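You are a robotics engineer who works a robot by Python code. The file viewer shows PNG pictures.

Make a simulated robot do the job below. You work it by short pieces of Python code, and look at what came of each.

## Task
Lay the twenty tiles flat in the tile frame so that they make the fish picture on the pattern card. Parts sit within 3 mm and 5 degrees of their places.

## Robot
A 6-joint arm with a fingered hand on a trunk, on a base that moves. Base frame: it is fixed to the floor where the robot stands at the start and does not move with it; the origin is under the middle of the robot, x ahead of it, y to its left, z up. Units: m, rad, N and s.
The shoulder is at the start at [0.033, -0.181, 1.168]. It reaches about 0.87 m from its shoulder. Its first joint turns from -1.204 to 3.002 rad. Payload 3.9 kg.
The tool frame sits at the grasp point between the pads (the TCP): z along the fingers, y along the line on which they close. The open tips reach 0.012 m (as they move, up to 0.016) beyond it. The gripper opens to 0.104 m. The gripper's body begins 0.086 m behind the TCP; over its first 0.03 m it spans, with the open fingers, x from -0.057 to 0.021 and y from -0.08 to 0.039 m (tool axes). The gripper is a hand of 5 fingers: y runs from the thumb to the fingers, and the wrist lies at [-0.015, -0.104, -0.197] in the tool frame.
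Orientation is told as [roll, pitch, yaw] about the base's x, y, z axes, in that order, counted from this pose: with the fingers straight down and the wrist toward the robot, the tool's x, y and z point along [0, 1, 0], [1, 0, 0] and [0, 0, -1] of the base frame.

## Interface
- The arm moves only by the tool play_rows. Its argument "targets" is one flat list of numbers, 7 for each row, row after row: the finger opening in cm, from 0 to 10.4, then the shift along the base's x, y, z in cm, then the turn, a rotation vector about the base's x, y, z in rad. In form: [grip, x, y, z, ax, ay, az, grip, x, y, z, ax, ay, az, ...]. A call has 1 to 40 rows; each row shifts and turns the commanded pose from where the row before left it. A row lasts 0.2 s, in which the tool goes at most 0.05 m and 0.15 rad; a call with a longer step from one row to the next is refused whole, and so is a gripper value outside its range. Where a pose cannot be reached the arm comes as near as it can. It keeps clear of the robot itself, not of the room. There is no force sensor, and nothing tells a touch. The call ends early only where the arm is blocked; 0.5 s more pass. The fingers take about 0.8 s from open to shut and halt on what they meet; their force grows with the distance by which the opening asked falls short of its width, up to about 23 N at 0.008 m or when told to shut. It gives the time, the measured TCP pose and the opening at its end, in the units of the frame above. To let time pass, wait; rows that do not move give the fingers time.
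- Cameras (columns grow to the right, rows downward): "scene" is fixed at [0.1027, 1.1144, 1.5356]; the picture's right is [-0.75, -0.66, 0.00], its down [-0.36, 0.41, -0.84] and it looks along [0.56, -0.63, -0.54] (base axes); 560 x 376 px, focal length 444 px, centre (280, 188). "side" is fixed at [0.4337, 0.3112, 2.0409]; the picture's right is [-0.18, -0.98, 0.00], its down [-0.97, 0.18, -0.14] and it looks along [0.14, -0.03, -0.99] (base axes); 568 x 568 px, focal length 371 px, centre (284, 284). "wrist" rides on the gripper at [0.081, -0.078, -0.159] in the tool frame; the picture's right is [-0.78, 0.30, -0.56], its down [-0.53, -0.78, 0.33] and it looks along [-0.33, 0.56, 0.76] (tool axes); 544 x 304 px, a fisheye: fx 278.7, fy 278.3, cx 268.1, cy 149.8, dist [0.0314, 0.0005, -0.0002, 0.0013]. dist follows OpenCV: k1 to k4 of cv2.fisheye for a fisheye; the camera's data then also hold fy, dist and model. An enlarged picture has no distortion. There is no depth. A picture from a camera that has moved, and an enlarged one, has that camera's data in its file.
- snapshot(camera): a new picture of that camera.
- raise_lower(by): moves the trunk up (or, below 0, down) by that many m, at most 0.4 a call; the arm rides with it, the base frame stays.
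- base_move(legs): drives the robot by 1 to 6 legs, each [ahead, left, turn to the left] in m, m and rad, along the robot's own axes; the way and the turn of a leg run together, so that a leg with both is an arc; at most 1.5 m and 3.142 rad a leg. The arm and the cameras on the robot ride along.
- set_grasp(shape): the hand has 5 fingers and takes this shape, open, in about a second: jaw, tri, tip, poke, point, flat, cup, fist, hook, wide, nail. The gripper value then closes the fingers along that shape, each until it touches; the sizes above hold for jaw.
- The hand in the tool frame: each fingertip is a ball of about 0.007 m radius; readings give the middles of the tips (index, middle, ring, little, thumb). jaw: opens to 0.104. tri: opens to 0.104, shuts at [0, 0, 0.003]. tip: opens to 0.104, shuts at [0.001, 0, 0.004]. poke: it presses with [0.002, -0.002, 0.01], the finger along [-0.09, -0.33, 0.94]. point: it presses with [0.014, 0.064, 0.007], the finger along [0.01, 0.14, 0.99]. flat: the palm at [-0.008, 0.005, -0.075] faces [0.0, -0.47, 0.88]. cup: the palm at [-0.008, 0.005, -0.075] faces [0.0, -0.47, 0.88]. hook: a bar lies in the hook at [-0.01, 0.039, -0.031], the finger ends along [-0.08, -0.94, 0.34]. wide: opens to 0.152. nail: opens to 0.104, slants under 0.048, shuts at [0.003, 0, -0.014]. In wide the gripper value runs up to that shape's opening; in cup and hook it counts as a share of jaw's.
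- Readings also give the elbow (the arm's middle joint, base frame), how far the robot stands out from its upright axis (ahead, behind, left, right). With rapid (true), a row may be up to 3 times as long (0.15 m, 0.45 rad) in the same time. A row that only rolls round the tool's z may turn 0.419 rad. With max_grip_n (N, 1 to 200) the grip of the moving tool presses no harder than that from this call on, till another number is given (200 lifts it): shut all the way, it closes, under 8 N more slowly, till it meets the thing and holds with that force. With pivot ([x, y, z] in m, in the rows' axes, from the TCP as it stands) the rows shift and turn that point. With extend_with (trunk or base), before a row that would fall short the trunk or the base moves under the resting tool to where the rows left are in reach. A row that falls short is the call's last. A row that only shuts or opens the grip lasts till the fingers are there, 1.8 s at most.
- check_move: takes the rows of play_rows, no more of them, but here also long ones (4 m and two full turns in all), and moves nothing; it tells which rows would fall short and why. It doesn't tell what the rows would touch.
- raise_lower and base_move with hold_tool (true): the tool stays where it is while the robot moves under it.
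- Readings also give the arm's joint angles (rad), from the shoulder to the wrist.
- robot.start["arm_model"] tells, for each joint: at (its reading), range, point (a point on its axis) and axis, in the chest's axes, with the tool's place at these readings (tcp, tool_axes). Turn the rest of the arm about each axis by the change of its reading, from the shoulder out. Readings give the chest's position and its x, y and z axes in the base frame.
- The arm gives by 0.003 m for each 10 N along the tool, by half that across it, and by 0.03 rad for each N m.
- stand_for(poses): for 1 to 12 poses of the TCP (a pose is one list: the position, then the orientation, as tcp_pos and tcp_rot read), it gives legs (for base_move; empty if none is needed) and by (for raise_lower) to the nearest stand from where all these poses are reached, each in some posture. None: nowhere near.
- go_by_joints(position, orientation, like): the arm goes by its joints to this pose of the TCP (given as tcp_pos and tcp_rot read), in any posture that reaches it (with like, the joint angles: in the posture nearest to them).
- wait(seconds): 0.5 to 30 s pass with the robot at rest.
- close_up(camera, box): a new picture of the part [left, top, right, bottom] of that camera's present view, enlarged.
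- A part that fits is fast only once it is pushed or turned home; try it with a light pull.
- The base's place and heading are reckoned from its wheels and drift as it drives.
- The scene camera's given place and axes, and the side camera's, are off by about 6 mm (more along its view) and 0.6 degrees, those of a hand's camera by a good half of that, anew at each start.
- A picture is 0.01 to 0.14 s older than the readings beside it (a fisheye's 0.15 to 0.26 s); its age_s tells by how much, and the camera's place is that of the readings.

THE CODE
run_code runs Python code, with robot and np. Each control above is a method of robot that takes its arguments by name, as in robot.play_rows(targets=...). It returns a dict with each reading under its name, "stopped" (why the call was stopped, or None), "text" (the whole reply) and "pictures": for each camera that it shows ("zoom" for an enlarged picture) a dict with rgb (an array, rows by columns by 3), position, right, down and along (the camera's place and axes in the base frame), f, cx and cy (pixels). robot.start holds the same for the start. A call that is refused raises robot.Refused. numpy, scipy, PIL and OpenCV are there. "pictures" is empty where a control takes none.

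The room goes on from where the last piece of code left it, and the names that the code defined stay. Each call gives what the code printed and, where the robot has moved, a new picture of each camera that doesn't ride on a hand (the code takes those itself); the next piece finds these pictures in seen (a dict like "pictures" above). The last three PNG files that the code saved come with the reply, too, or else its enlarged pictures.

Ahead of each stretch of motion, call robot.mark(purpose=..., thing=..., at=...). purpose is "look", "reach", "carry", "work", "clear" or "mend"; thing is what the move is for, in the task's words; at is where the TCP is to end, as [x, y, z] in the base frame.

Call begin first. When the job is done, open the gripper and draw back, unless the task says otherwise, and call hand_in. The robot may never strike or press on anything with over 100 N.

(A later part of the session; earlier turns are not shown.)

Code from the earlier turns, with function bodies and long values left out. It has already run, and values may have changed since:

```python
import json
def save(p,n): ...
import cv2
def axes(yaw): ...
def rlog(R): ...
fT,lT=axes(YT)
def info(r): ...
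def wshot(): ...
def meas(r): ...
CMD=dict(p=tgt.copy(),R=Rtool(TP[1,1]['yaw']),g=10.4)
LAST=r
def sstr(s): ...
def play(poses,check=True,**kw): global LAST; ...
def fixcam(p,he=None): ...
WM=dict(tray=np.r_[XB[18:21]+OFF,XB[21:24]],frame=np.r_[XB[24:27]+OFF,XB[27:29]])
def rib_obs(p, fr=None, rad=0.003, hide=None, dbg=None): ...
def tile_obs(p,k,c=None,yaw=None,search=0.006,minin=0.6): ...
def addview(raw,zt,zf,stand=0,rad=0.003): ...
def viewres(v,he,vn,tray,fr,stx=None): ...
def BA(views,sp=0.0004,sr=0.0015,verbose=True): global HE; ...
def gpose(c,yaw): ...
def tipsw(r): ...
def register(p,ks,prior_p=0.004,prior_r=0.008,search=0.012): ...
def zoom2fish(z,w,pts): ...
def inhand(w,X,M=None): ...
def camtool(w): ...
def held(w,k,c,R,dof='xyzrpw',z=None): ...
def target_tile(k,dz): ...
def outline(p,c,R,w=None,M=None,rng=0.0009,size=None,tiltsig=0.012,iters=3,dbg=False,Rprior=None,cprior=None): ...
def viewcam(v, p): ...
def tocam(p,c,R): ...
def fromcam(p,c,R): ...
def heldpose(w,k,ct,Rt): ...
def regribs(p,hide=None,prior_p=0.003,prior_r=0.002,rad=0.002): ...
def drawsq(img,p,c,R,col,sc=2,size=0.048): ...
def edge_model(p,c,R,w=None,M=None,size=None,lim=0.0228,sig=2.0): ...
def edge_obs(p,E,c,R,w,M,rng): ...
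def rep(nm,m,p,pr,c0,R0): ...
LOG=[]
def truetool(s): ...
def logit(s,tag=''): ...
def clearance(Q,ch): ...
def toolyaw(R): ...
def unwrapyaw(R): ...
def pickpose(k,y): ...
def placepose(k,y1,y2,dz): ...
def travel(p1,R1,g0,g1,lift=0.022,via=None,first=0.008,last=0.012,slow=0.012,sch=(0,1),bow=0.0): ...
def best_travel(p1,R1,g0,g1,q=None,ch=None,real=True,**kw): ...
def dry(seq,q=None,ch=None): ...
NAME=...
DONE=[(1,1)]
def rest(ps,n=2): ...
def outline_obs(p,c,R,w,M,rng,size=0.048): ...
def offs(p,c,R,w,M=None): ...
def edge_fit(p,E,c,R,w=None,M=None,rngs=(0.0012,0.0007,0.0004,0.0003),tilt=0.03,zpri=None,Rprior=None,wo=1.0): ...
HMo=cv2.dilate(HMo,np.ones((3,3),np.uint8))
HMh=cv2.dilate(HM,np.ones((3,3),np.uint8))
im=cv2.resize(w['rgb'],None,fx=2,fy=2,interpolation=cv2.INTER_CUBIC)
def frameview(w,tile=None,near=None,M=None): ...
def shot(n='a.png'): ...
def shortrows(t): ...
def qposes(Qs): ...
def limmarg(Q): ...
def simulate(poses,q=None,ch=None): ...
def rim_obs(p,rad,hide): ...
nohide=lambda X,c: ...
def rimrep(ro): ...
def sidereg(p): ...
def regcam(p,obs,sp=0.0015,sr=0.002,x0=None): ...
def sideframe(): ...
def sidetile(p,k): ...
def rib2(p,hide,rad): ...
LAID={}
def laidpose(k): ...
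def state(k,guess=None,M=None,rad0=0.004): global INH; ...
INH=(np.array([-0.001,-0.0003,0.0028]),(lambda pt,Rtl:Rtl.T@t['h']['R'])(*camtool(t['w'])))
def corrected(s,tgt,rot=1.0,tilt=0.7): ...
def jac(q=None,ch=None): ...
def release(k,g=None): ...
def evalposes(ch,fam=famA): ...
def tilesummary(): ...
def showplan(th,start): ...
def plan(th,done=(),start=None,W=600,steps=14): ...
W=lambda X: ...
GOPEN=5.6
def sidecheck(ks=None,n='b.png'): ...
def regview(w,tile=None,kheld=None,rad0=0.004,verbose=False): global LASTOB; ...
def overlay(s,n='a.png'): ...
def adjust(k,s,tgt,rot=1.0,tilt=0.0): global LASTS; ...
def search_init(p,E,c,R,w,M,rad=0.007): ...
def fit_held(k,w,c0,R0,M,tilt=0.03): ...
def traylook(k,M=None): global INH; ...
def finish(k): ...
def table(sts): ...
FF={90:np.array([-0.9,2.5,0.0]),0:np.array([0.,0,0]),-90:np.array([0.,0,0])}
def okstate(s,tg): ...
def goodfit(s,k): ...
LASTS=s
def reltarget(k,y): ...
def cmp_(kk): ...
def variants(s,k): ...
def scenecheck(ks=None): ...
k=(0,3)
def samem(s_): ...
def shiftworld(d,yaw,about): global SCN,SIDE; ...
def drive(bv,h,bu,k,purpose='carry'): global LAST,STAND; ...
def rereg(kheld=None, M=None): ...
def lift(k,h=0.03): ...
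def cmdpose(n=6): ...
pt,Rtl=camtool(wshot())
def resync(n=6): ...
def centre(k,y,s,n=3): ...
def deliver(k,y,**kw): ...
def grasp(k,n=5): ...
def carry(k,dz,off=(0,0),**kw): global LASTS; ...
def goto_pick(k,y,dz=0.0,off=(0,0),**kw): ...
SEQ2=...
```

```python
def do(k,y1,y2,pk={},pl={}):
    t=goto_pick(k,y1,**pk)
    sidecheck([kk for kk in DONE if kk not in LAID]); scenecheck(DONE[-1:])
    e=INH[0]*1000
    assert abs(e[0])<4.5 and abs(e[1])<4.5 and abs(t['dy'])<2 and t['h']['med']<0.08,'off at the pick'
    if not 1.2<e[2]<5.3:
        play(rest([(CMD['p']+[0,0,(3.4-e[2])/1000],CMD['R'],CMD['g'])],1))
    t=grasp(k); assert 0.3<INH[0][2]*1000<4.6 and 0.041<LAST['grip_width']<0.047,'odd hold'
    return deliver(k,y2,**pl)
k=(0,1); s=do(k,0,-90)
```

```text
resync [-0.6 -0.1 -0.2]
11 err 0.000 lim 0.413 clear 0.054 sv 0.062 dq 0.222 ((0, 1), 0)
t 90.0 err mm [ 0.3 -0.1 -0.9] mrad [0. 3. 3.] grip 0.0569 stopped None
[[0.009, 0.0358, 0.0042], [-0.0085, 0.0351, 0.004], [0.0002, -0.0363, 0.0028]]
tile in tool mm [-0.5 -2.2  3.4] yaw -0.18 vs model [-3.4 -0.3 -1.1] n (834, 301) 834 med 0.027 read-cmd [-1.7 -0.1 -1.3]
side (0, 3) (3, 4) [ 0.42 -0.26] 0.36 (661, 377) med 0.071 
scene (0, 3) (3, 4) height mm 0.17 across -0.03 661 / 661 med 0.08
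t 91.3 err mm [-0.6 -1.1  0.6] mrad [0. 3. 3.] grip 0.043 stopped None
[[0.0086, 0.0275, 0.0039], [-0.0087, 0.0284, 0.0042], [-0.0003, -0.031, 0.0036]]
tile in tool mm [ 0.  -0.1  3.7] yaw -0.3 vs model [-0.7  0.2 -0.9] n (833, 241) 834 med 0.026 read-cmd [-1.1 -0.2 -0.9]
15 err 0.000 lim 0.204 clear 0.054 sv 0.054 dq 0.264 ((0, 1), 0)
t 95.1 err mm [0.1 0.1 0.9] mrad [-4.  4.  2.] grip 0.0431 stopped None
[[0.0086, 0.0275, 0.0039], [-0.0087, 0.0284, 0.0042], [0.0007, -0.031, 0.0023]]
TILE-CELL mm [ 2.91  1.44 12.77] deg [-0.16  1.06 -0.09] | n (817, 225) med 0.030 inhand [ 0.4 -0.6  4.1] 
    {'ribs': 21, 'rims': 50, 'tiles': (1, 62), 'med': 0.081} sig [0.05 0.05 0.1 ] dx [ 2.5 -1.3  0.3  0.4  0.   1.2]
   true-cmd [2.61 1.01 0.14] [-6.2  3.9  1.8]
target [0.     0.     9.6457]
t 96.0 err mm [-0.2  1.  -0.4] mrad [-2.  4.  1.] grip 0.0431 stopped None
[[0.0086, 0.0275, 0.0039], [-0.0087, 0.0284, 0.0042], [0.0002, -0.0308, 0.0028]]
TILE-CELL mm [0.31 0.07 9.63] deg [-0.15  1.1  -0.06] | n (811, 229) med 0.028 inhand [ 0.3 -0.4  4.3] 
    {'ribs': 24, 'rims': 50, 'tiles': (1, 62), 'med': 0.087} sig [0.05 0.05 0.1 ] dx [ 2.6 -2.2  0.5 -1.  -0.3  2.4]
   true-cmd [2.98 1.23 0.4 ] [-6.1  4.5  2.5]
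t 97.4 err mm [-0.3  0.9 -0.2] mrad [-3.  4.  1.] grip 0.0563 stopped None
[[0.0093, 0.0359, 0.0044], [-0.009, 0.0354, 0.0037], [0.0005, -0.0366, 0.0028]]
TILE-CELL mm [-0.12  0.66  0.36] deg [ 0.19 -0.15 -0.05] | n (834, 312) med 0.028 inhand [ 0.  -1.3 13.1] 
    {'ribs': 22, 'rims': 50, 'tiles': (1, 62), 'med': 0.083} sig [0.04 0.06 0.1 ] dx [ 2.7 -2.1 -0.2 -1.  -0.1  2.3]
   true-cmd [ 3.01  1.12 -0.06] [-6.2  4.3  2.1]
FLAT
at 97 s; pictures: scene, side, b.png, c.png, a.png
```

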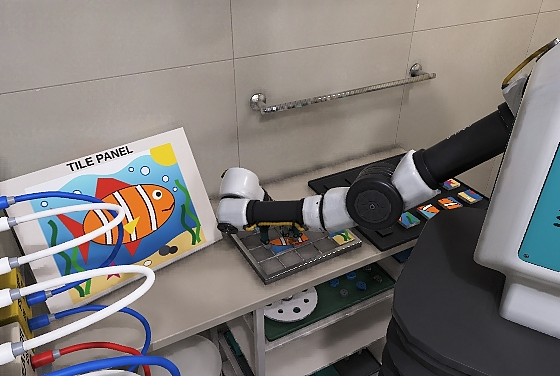

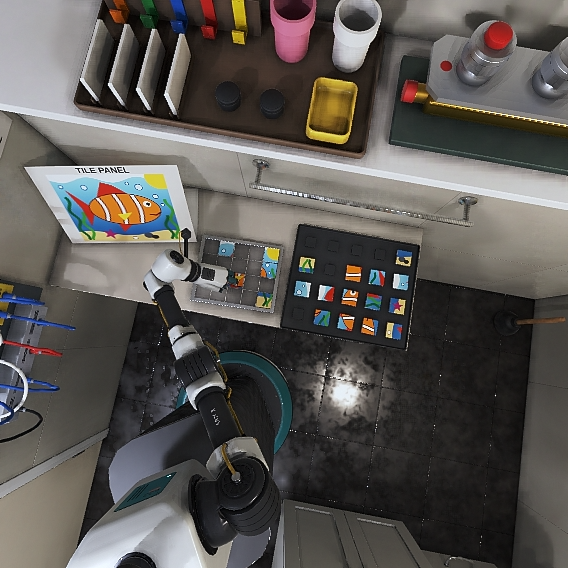

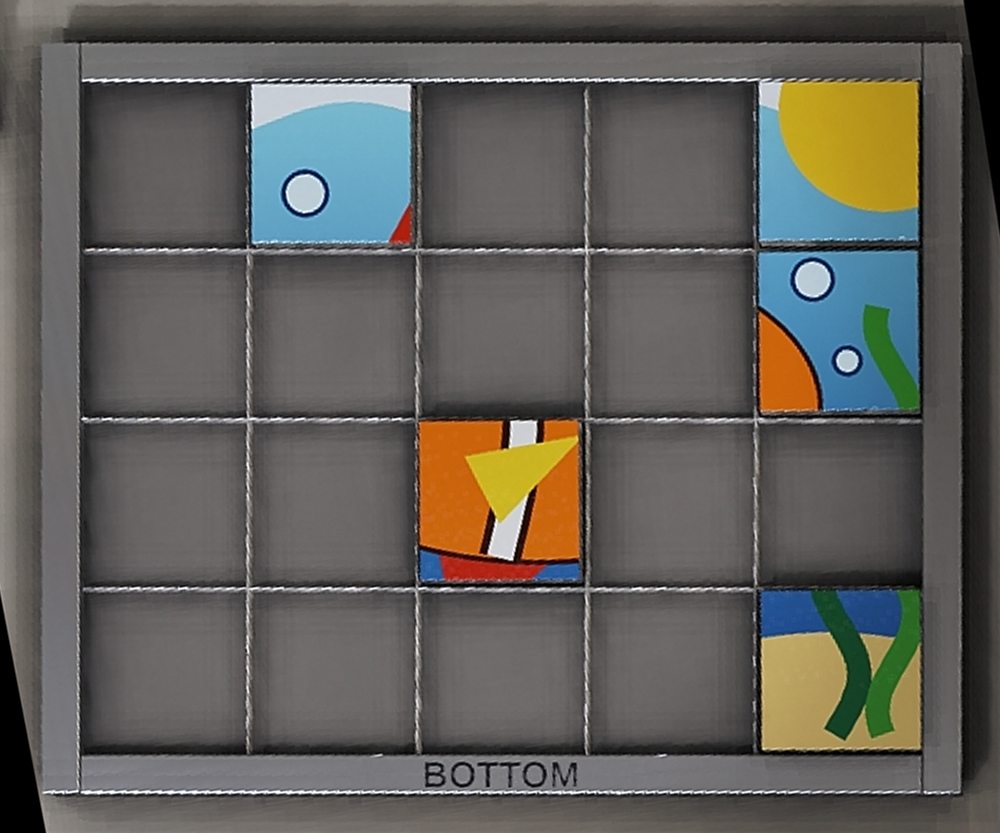

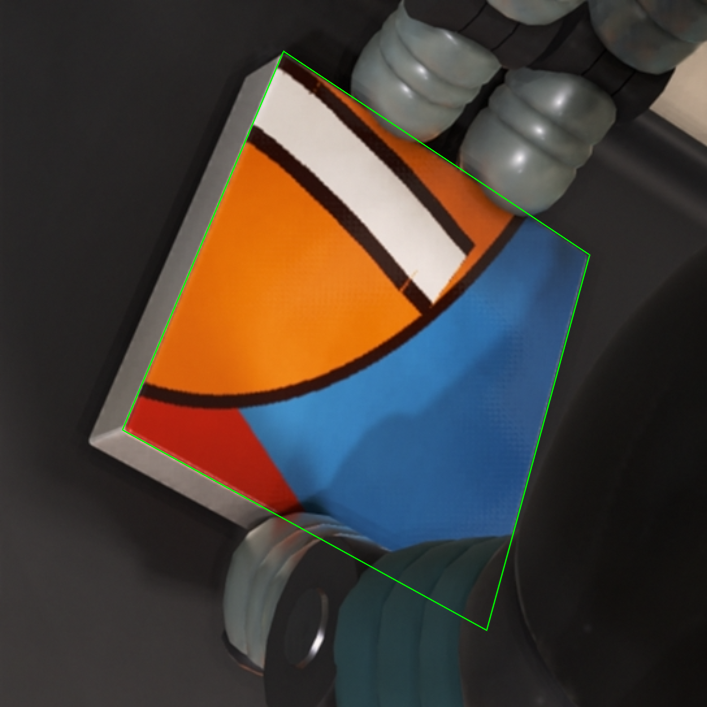

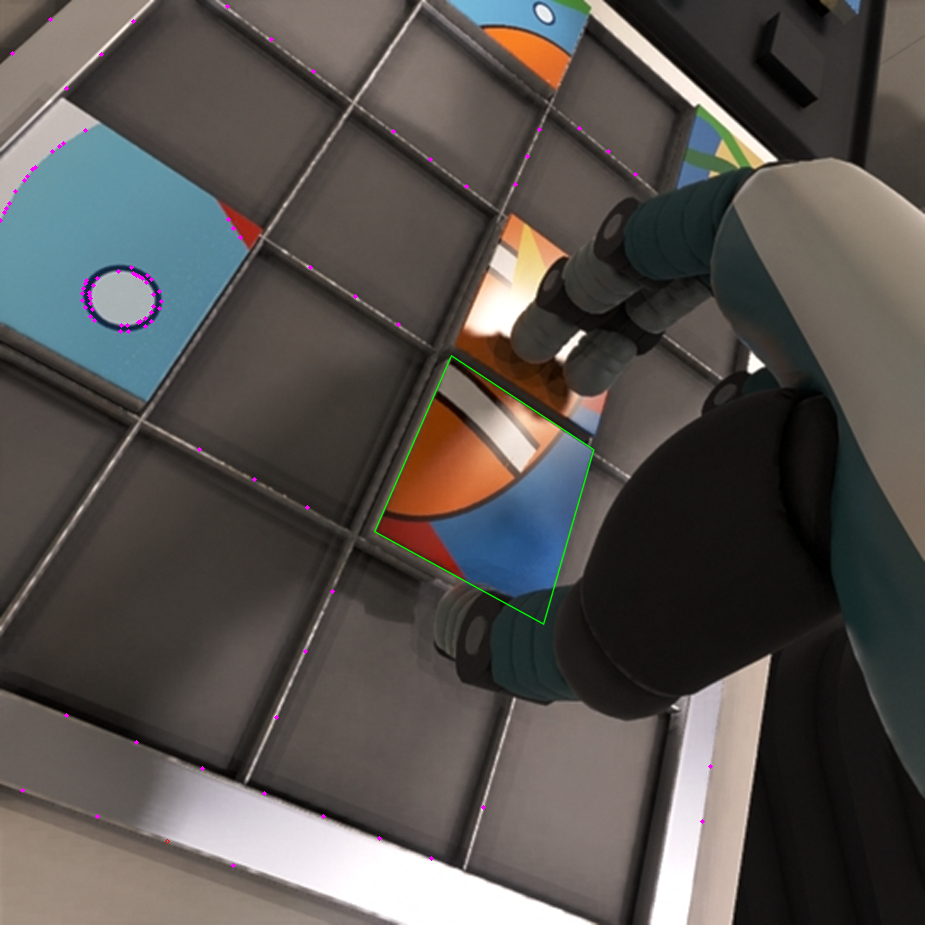

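```python
shiftworld(np.array([-0.002,0.0008,0]),0,WM['frame'][:3].copy()); FF[90]=np.array([0,0.5,0])
k=(2,0); s=do(k,-90,0)
```

```text
resync [0.6 0.4 0.1]
10 err 0.000 lim 0.131 clear 0.092 sv 0.058 dq 0.178 ((0, 1), 0)
t 99.9 err mm [1.2 0.1 0.4] mrad [-1.  1. -1.] grip 0.0563 stopped None
[[0.0093, 0.0359, 0.0044], [-0.009, 0.0354, 0.0037], [0.0005, -0.0366, 0.0028]]
tile in tool mm [-0.3 -0.3  3.2] yaw 0.22 vs model [0.3 0.9 0.3] n (452, 306) 720 med 0.052 read-cmd [ 0.3  1.1 -0.1]
side (0, 1) (2, 1) [-0.31  0.6 ] -0.02 (834, 369) med 0.059 
scene (0, 1) (2, 1) height mm 0.08 across -0.13 832 / 834 med 0.09
t 101.2 err mm [1.2 0.1 0.5] mrad [-1.  1. -1.] grip 0.0437 stopped None
[[0.0082, 0.028, 0.0032], [-0.0092, 0.0279, 0.0047], [-0.0002, -0.031, 0.0032]]
tile in tool mm [-0.8 -0.4  3.1] yaw 0.55 vs model [-0.1  1.   0.4] n (458, 202) 720 med 0.047 read-cmd [ 0.4  1.1 -0.1]
16 err 0.000 lim 0.165 clear 0.113 sv 0.114 dq 0.137 ((0, 1), 0)
t 105.0 err mm [-0.1  0.2  0.2] mrad [-0. -1.  3.] grip 0.0435 stopped None
[[0.0082, 0.028, 0.0032], [-0.0092, 0.0279, 0.0047], [-0.0002, -0.031, 0.0032]]
TILE-CELL mm [-1.53  0.24  9.05] deg [ 0.66  0.05 -0.24] | n (703, 221) med 0.042 inhand [-0.9 -0.1  3.9] 
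    {'ribs': 12, 'rims': 29, 'tiles': (3, 231), 'med': 0.043} sig [0.05 0.04 0.09] dx [-1.2  1.5 -0.1 -1.5  0.9  0.8]
   true-cmd [-1.57  0.35 -0.58] [-2.2 -2.4  4. ]
target [-0.25    0.      6.6172]
t 105.9 err mm [ 1.1  1.2 -0.3] mrad [-0. -1. -0.] grip 0.0438 stopped None
[[0.0102, 0.0278, 0.0044], [-0.0092, 0.0279, 0.0047], [-0.0002, -0.031, 0.0032]]
TILE-CELL mm [-0.24 -0.06  7.02] deg [ 1.55 -0.26  0.08] | n (704, 227) med 0.043 inhand [-0.8 -0.2  3.6] 
    {'ribs': 12, 'rims': 28, 'tiles': (3, 227), 'med': 0.04} sig [0.05 0.04 0.09] dx [ 0.1  1.2  0.1 -1.4  0.8 -0.4]
   true-cmd [-1.42  0.2  -0.51] [-2.6 -2.   2.7]
t 106.6 err mm [ 1.3  0.9 -0.2] mrad [-0. -3.  3.] grip 0.0438 stopped None
[[0.0102, 0.0278, 0.0044], [-0.0092, 0.0279, 0.0047], [-0.0002, -0.031, 0.0032]]
TILE-CELL mm [ 0.02 -0.27  7.21] deg [ 0.58 -0.26  0.15] | n (704, 229) med 0.043 inhand [-0.8 -0.2  3.6] 
    {'ribs': 12, 'rims': 28, 'tiles': (3, 229), 'med': 0.046} sig [0.06 0.04 0.09] dx [-1.1  0.4  0.5 -0.1 -0.3  1.1]
   true-cmd [-1.19 -0.05 -0.25] [-0.2 -4.6  2.9]
t 108.0 err mm [ 1.2  0.9 -0.1] mrad [-0. -3.  3.] grip 0.056 stopped None
[[0.0087, 0.0355, 0.0036], [-0.0096, 0.0356, 0.003], [0.0004, -0.0365, 0.0031]]
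TILE-CELL mm [-0.15  0.62  0.13] deg [0.42 0.45 0.59] | n (720, 340) med 0.039 inhand [ 0.3 -0.4 10.7] 
    {'ribs': 12, 'rims': 29, 'tiles': (3, 228), 'med': 0.045} sig [0.05 0.03 0.08] dx [-1.1  0.5  0.4 -0.2  0.   1.1]
   true-cmd [-1.32 -0.07 -0.24] [ 0.  -4.2  2.8]
FLAT
at 108 s; pictures: scene, side, b.png, c.png, a.png
```

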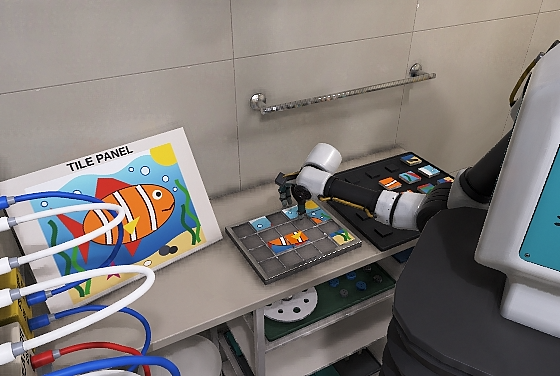

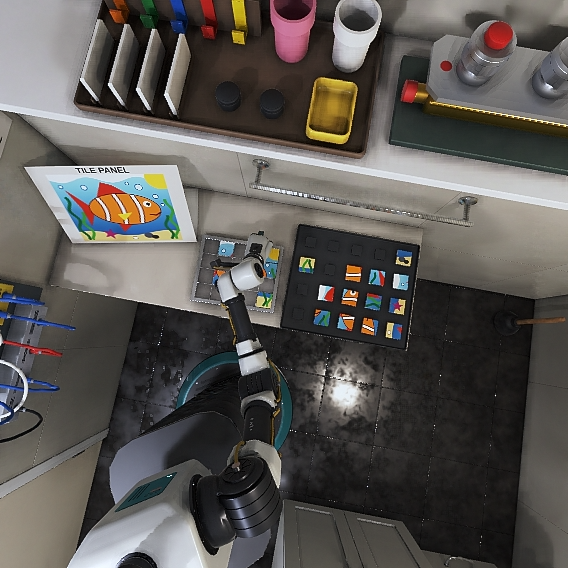

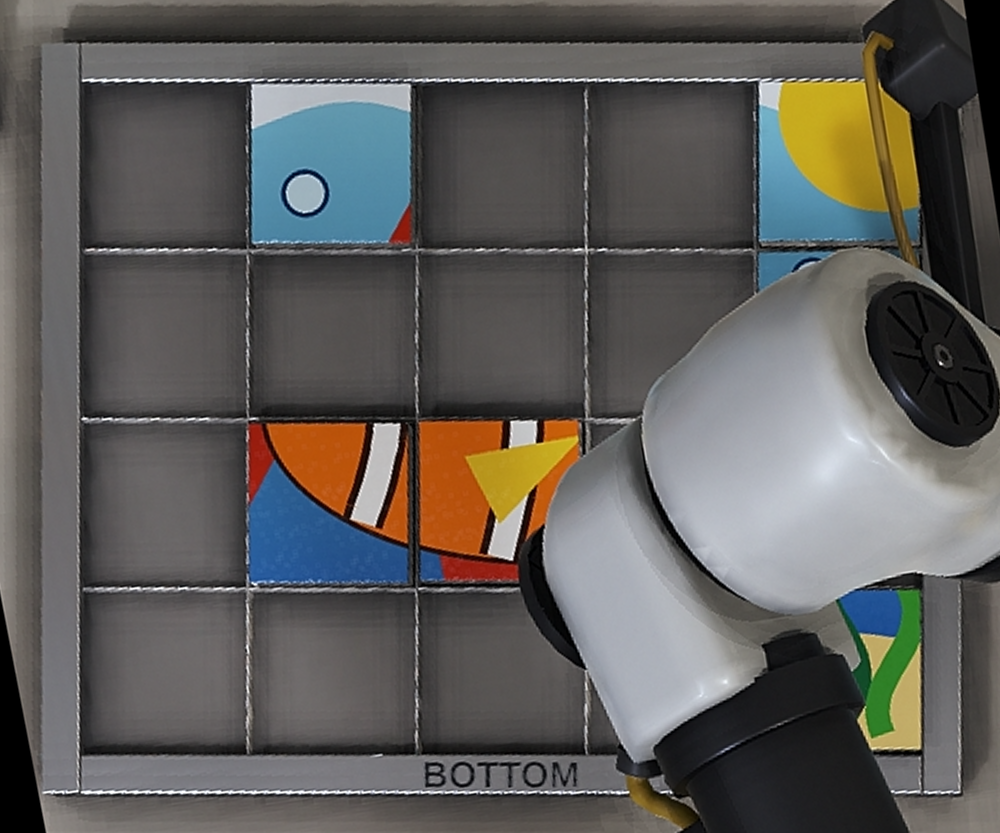

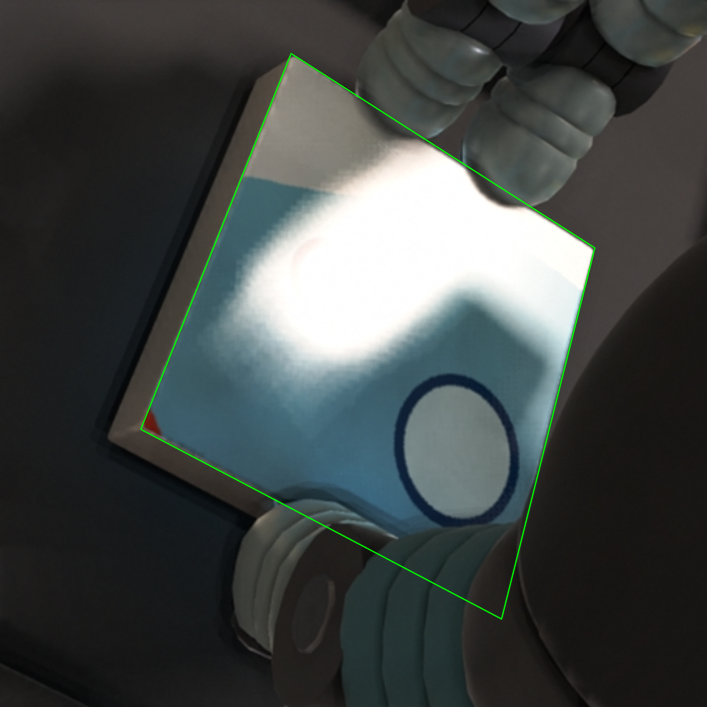

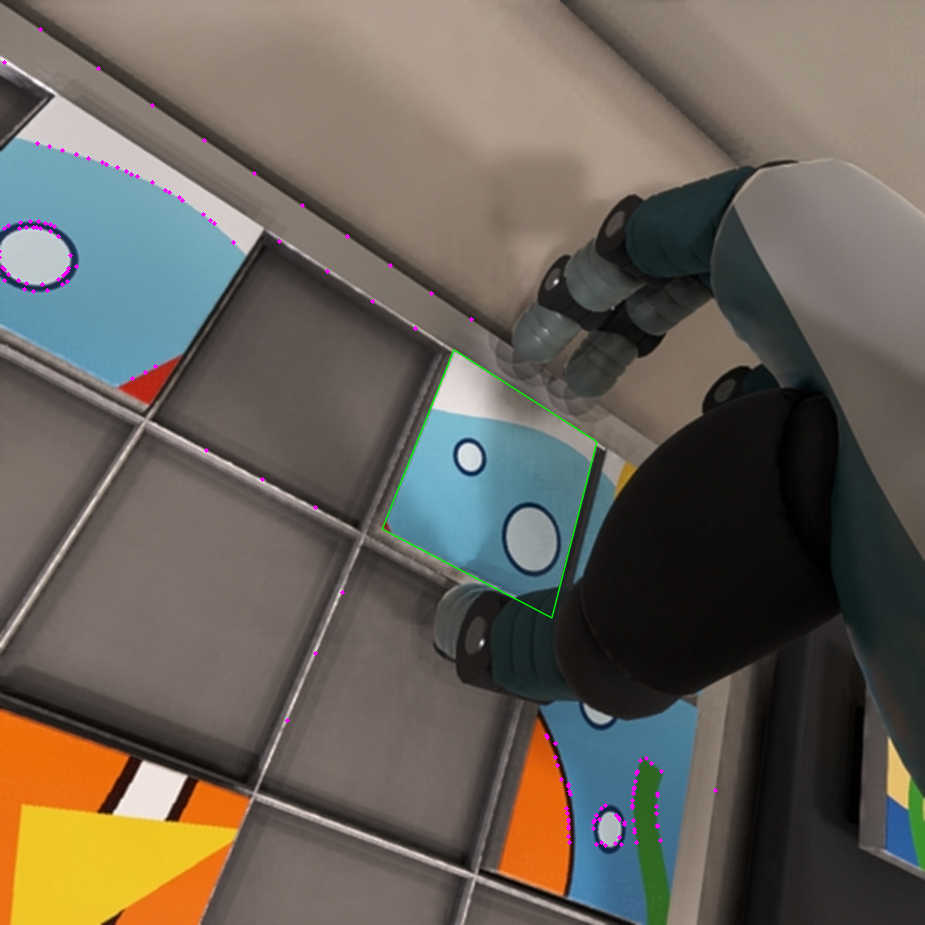

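```python
def okstate(s,tg): return np.abs(s['d'][:2]-tg[:2]).max()+abs(s['dr'][2])*0.42<0.65 and s['d'][2]<tg[2]+1.5 and np.abs(s['dr'][:2]).max()<2.2
def centre(k,y,s,n=3):
    tg=reltarget(k,y); print('target',tg)
    for i in range(n):
        assert goodfit(s,k) and np.abs(s['d'][:2]).max()<9 and np.abs(s['dr']).max()<5, 'odd fit'
        if okstate(s,tg): return s,True
        z0=s['d'][2]; t_=tg.copy()
        if i>0 and z0>tg[2]+0.8 and LOG[-1][1][2]-LOG[-2][1][2]>1.3: tg[2]=z0+0.6; t_[2]=tg[2]+(LOG[-1][1][2]-LOG[-2][1][2]); print('seems to touch')
        elif -1.0<z0-tg[2]<0.8: t_[2]=max(z0,tg[2])
        s=adjust(k,s,t_,tilt=0.7 if np.abs(s['dr'][:2]).max()>2.0 else 0)
    return s,okstate(s,tg) and goodfit(s,k)
FF[0]=np.array([0.8,0,0])
k=(2,1); s=do(k,90,0)
```

```text
16 err 0.000 lim 0.565 clear 0.125 sv 0.054 dq 0.233 ((0, 1), 0)
t 111.5 err mm [ 0.1 -0.9  0.5] mrad [ 3. -1. -2.] grip 0.0562 stopped None
[[0.0087, 0.0355, 0.0036], [-0.0096, 0.0356, 0.003], [0.0004, -0.0365, 0.0031]]
tile in tool mm [-1.9  2.7  6.1] yaw -0.27 vs model [ 2.9  3.3 -2.5] n (364, 322) 364 med 0.033 read-cmd [ 1.2  0.  -0.2]
side (2, 0) (0, 3) [-0.06  0.45] 0.35 (720, 380) med 0.082 
scene (2, 0) (0, 3) height mm 0.06 across -0.04 720 / 720 med 0.09
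t 112.3 err mm [-0.1 -1.2 -0.1] mrad [ 1. -0. -4.] grip 0.0562 stopped None
t 113.7 err mm [-0.  -1.2 -0.1] mrad [ 1. -0. -4.] grip 0.0429 stopped None
[[0.0086, 0.0271, 0.0045], [-0.0081, 0.0283, 0.0048], [0.0002, -0.0307, 0.0025]]
tile in tool mm [-1.6  0.3 -0.1] yaw 0.32 vs model [ 2.8 -0.8  0.9] n (353, 161) 364 med 0.029 read-cmd [ 1.6 -1.5 -0.2]
Traceback (most recent call last):
  File "code91", line 14, in <module>
    k=(2,1); s=do(k,90,0)
               ~~^^^^^^^^
  File "code89", line 9, in do
    t=grasp(k); assert 0.3<INH[0][2]*1000<4.6 and 0.041<LAST['grip_width']<0.047,'odd hold'
                       ^^^^^^^^^^^^^^^^^^^^^^^^^^^^^^^^^^^^^^^^^^^^^^^^^^^^^^^^^
AssertionError: odd hold
at 114 s; pictures: scene, side, b.png, c.png
```

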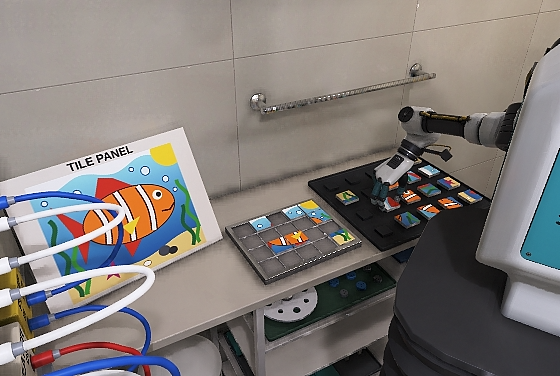

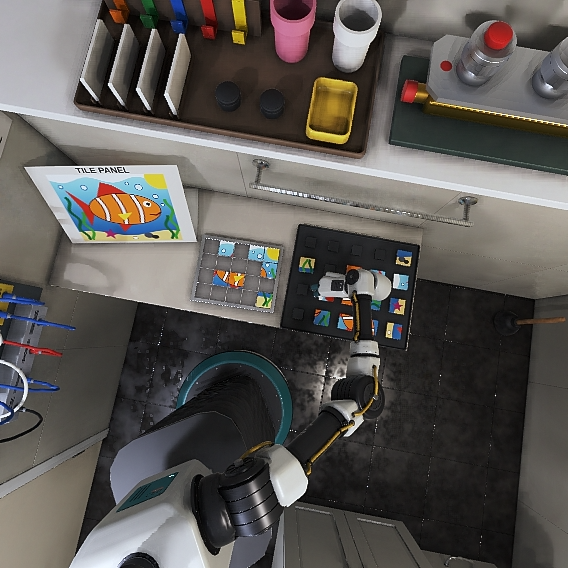

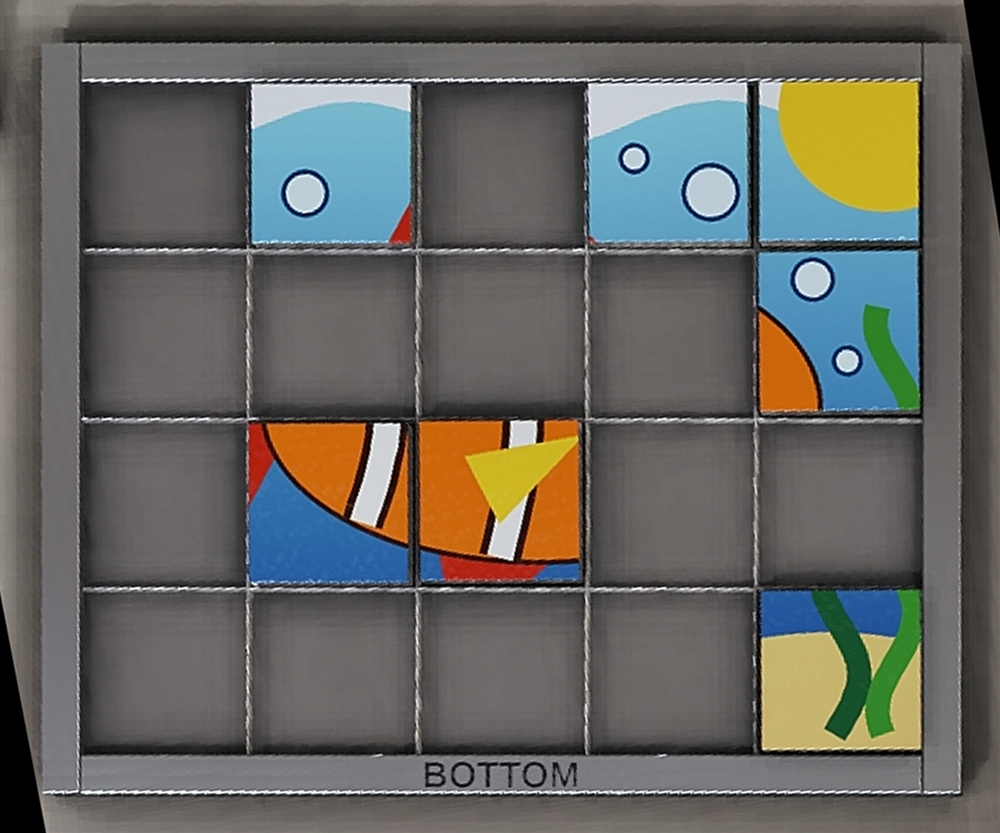

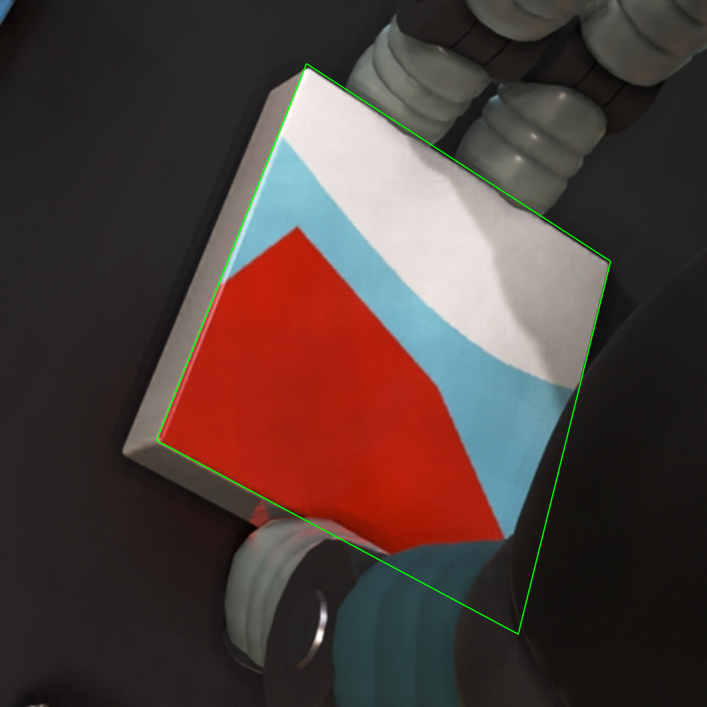

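```python
HMh2=HMh.copy(); HMh2[:385,:640]=HMo[:385,:640]; HMh=HMh2
t=traylook(k,HMh)
def do(k,y1,y2,pk={},pl={}):
    t=goto_pick(k,y1,**pk)
    sidecheck([kk for kk in DONE if kk not in LAID]); scenecheck(DONE[-1:])
    e=INH[0]*1000
    assert abs(e[0])<4.5 and abs(e[1])<4.5 and 0.5<e[2]<7.5 and abs(t['dy'])<2 and t['h']['med']<0.08,'off at the pick'
    t=grasp(k); assert -0.5<INH[0][2]*1000<4.6 and 0.041<LAST['grip_width']<0.047,'odd hold'
    return deliver(k,y2,**pl)
s=deliver(k,0)
```

```text
tile in tool mm [-1.6  0.3 -0.1] yaw 0.31 vs model [ 2.9 -0.8  0.9] n (353, 187) 364 med 0.030 read-cmd [ 1.6 -1.5 -0.2]
16 err 0.000 lim 0.466 clear 0.127 sv 0.055 dq 0.234 ((0, 1), 0)
t 117.4 err mm [ 0.3 -0.1 -1.1] mrad [ 0. -4. -3.] grip 0.0422 stopped None
[[0.0086, 0.0271, 0.0045], [-0.0081, 0.0283, 0.0048], [0.0006, -0.0315, 0.0031]]
TILE-CELL mm [-0.97 -0.36 13.4 ] deg [ 1.39  0.33 -0.8 ] | n (343, 208) med 0.041 inhand [-1.4 -0.5 -0.3] 
    {'ribs': 11, 'rims': 29, 'tiles': (2, 128), 'med': 0.057} sig [0.06 0.05 0.09] dx [-1.8 -0.5  0.3 -0.8 -0.4  0.3]
   true-cmd [-0.74 -0.58 -0.4 ] [-0.8 -4.6 -0.8]
target [-0.25    0.     10.8247]
t 118.4 err mm [-0.  -0.2  1.1] mrad [ 1. -3. -2.] grip 0.0422 stopped None
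[[0.0086, 0.0271, 0.0045], [-0.0092, 0.0274, 0.0039], [0.0006, -0.0315, 0.0031]]
TILE-CELL mm [ 0.19 -0.92  9.64] deg [ 0.65  0.17 -0.16] | n (351, 222) med 0.046 inhand [-2.2  0.4  1.3] 
    {'ribs': 10, 'rims': 29, 'tiles': (2, 124), 'med': 0.05} sig [0.05 0.05 0.09] dx [-0.6  0.5  0.6 -2.3 -0.3  1.3]
   true-cmd [-1.22 -0.7   0.04] [-0.  -3.5 -0.1]
t 119.1 err mm [-0.3 -1.   0. ] mrad [ 1. -3. -2.] grip 0.0428 stopped None
[[0.0086, 0.0271, 0.0045], [-0.0092, 0.0274, 0.0039], [0.0019, -0.031, 0.0028]]
TILE-CELL mm [-0.83  0.22 11.56] deg [ 0.14  0.46 -2.68] | n (347, 220) med 0.044 inhand [-1.4 -0.1  0.5] 
    {'ribs': 10, 'rims': 29, 'tiles': (2, 124), 'med': 0.053} sig [0.06 0.05 0.09] dx [-1.1  1.   0.4 -0.5 -0.5  1.6]
   true-cmd [-1.27 -1.3   0.01] [-0.8 -3.8 -0.8]
t 120.2 err mm [-0.5 -0.4 -0.2] mrad [ 2. -2. -5.] grip 0.0428 stopped None
[[0.0086, 0.0271, 0.0045], [-0.0092, 0.0274, 0.0039], [0.0001, -0.0315, 0.0022]]
TILE-CELL mm [-0.21 -0.91 10.76] deg [0.91 0.29 2.58] | n (351, 217) med 0.047 inhand [-2.9  0.4  1.2] 
    {'ribs': 10, 'rims': 31, 'tiles': (3, 177), 'med': 0.052} sig [0.06 0.04 0.1 ] dx [-1.2  1.8 -0.  -3.4 -0.2  1.2]
   true-cmd [-1.84 -0.67 -0.17] [-1.2 -2.3 -3.9]
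NOT CENTRED
at 120 s; pictures: scene, side, c.png, a.png
```

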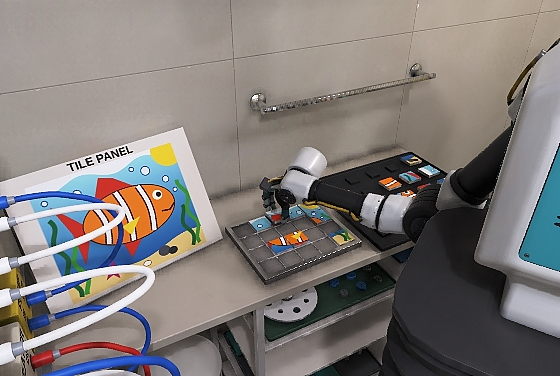

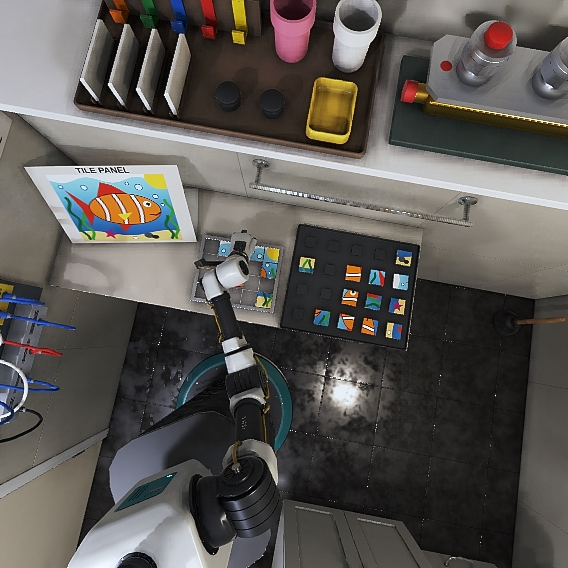

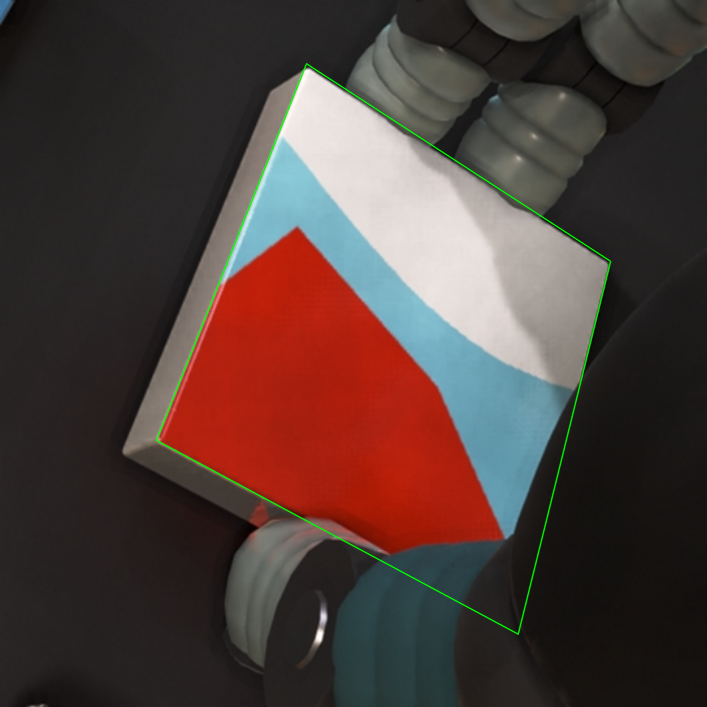

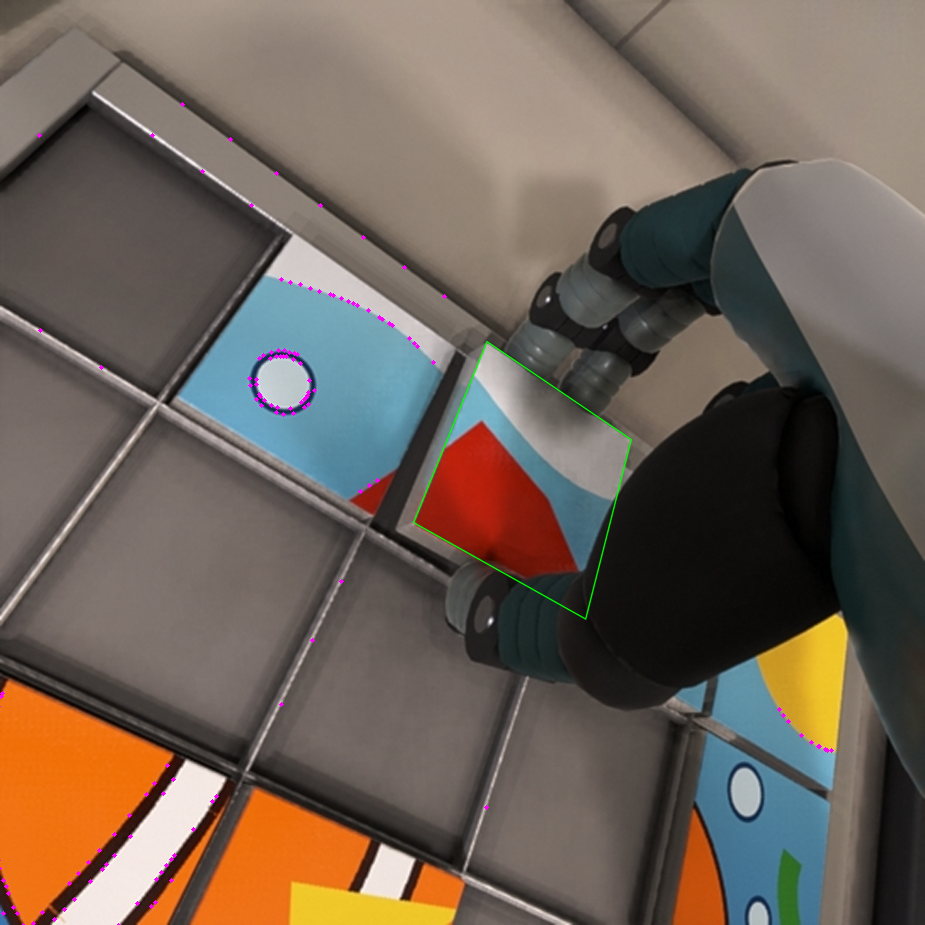

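```python
for i in range(3):
    s=state(k); print(offs(fixcam(s['z']),s['h']['c'],s['h']['R'],s['w'],HMh))
im=cv2.resize(s['z']['rgb'],None,fx=2,fy=2,interpolation=cv2.INTER_CUBIC); drawsq(im,fixcam(s['z']),s['h']['c'],s['h']['R'],(0,255,0)); save(im,'a.png')
```

```text
TILE-CELL mm [-0.59 -0.63 11.4 ] deg [1.14 0.41 2.62] | n (349, 215) med 0.041 inhand [-2.6  0.1  0.5] 
    {'ribs': 10, 'rims': 31, 'tiles': (3, 177), 'med': 0.052} sig [0.06 0.04 0.1 ] dx [-1.2  1.8 -0.  -3.4 -0.2  1.2]
[('far', 16, -0.1, 0.01), ('far', 80, -0.15, 0.21), ('near', 94, -0.05, 0.09), ('near', 43, 0.18, 0.2)]
TILE-CELL mm [-0.5  -0.66 11.24] deg [1.16 0.4  2.64] | n (349, 217) med 0.043 inhand [-2.7  0.2  0.7] 
    {'ribs': 10, 'rims': 31, 'tiles': (3, 177), 'med': 0.052} sig [0.06 0.04 0.1 ] dx [-1.2  1.8 -0.  -3.4 -0.2  1.2]
[('far', 17, -0.1, 0.01), ('far', 79, -0.17, 0.2), ('near', 94, -0.05, 0.09), ('near', 43, 0.17, 0.2)]
TILE-CELL mm [-0.17 -0.94 10.68] deg [0.88 0.27 2.57] | n (351, 225) med 0.046 inhand [-2.9  0.5  1.3] 
    {'ribs': 10, 'rims': 31, 'tiles': (3, 177), 'med': 0.053} sig [0.06 0.04 0.1 ] dx [-1.2  1.8 -0.  -3.4 -0.2  1.2]
[('far', 16, -0.1, 0.02), ('far', 82, -0.14, 0.22), ('near', 94, -0.07, 0.1), ('near', 46, 0.28, 0.22)]
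at 120 s; pictures: a.png
```

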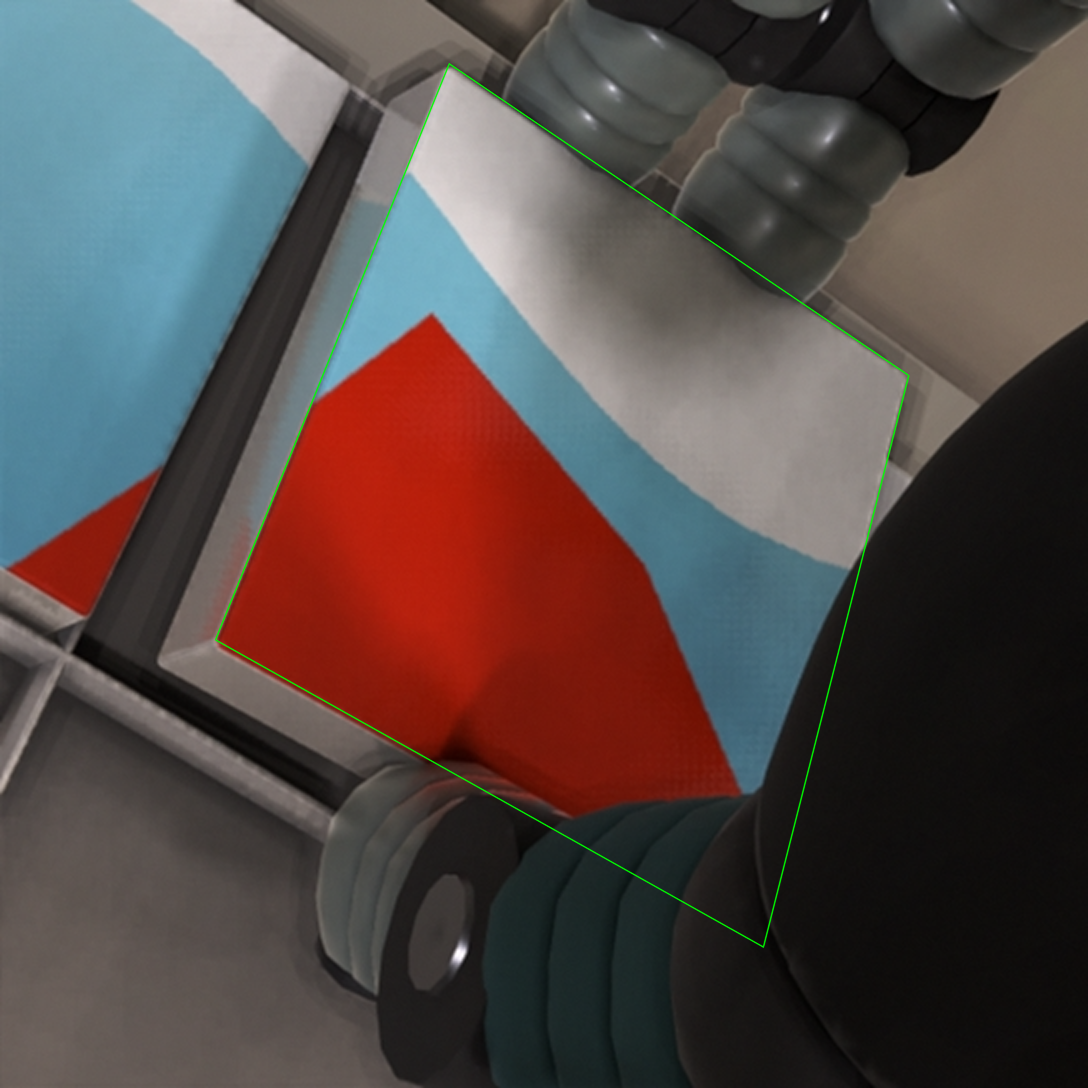

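```python
import inspect
print(k)
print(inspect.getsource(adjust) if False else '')
tg=reltarget(k,0); print(tg)
s=adjust(k,s,tg)
print(okstate(s,tg))
```

```text
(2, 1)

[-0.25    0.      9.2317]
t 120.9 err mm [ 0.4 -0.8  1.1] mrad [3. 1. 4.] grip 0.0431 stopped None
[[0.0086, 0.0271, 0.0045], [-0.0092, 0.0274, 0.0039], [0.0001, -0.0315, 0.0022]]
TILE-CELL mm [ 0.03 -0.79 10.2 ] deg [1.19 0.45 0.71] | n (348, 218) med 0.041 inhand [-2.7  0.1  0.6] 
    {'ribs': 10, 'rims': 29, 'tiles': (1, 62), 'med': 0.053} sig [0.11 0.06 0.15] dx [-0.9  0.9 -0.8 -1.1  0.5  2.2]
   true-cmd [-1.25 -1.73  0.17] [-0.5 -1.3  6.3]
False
at 121 s; pictures: scene, side, a.png
```

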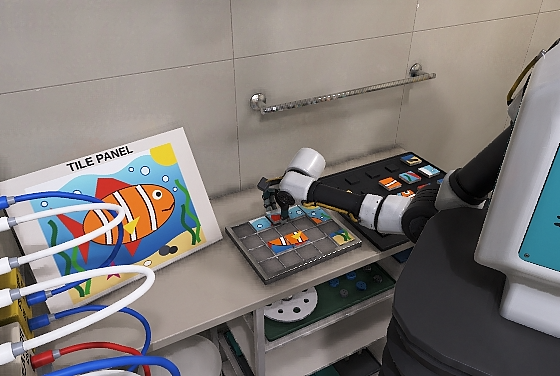

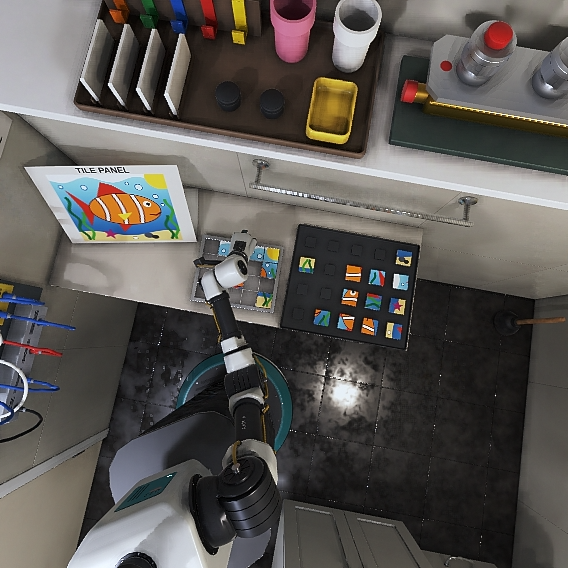

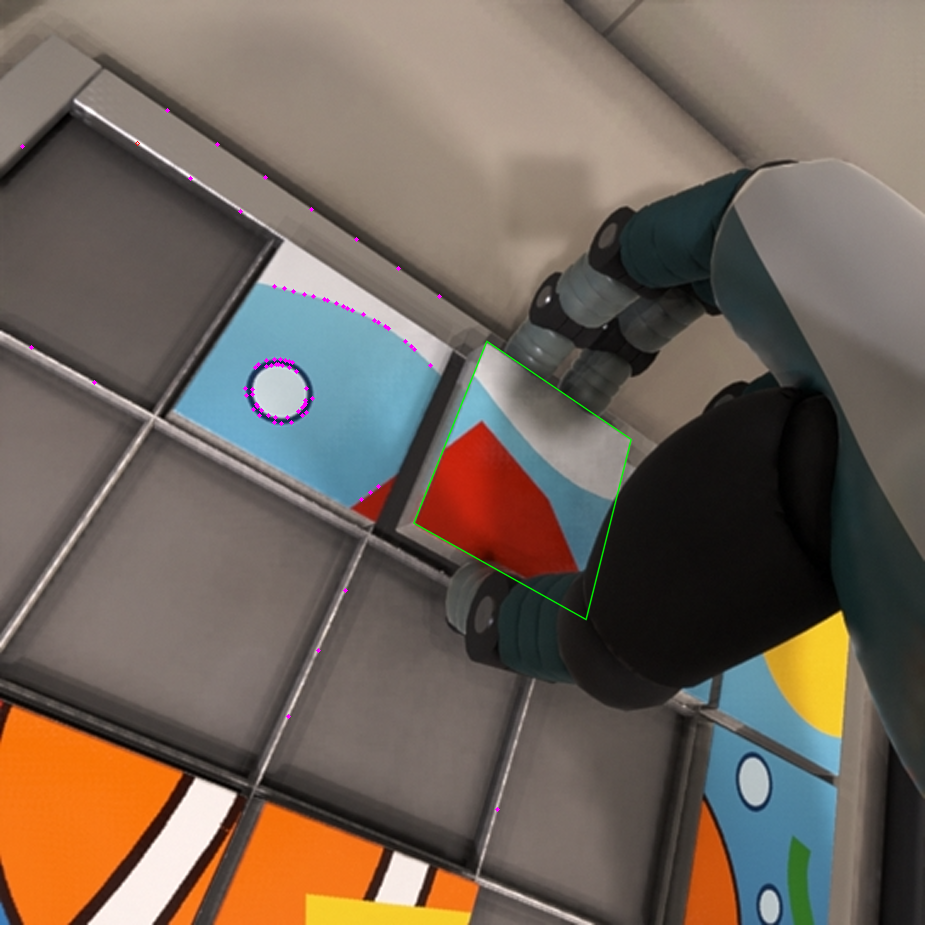

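```python
tg=reltarget(k,0); tg=np.array([tg[0],0.0,9.8]); print(tg)
s=adjust(k,s,tg)
print(okstate(s,tg))
```

```text
[-0.25  0.    9.8 ]
t 121.8 err mm [-0.3 -0.5  0.4] mrad [-3. -6. -2.] grip 0.0431 stopped None
[[0.0086, 0.0271, 0.0045], [-0.0092, 0.0274, 0.0039], [0.0001, -0.0315, 0.0022]]
TILE-CELL mm [0.24 0.82 8.73] deg [ 0.87 -0.13 -0.91] | n (348, 224) med 0.044 inhand [-2.7  0.4  1.2] 
    {'ribs': 10, 'rims': 29, 'tiles': (2, 124), 'med': 0.058} sig [0.05 0.05 0.09] dx [-0.6  0.7 -0.2 -0.9 -0.2  0.4]
   true-cmd [-0.99 -0.91 -0.38] [-3.  -7.9  0.9]
False
at 122 s; pictures: scene, side, a.png
```

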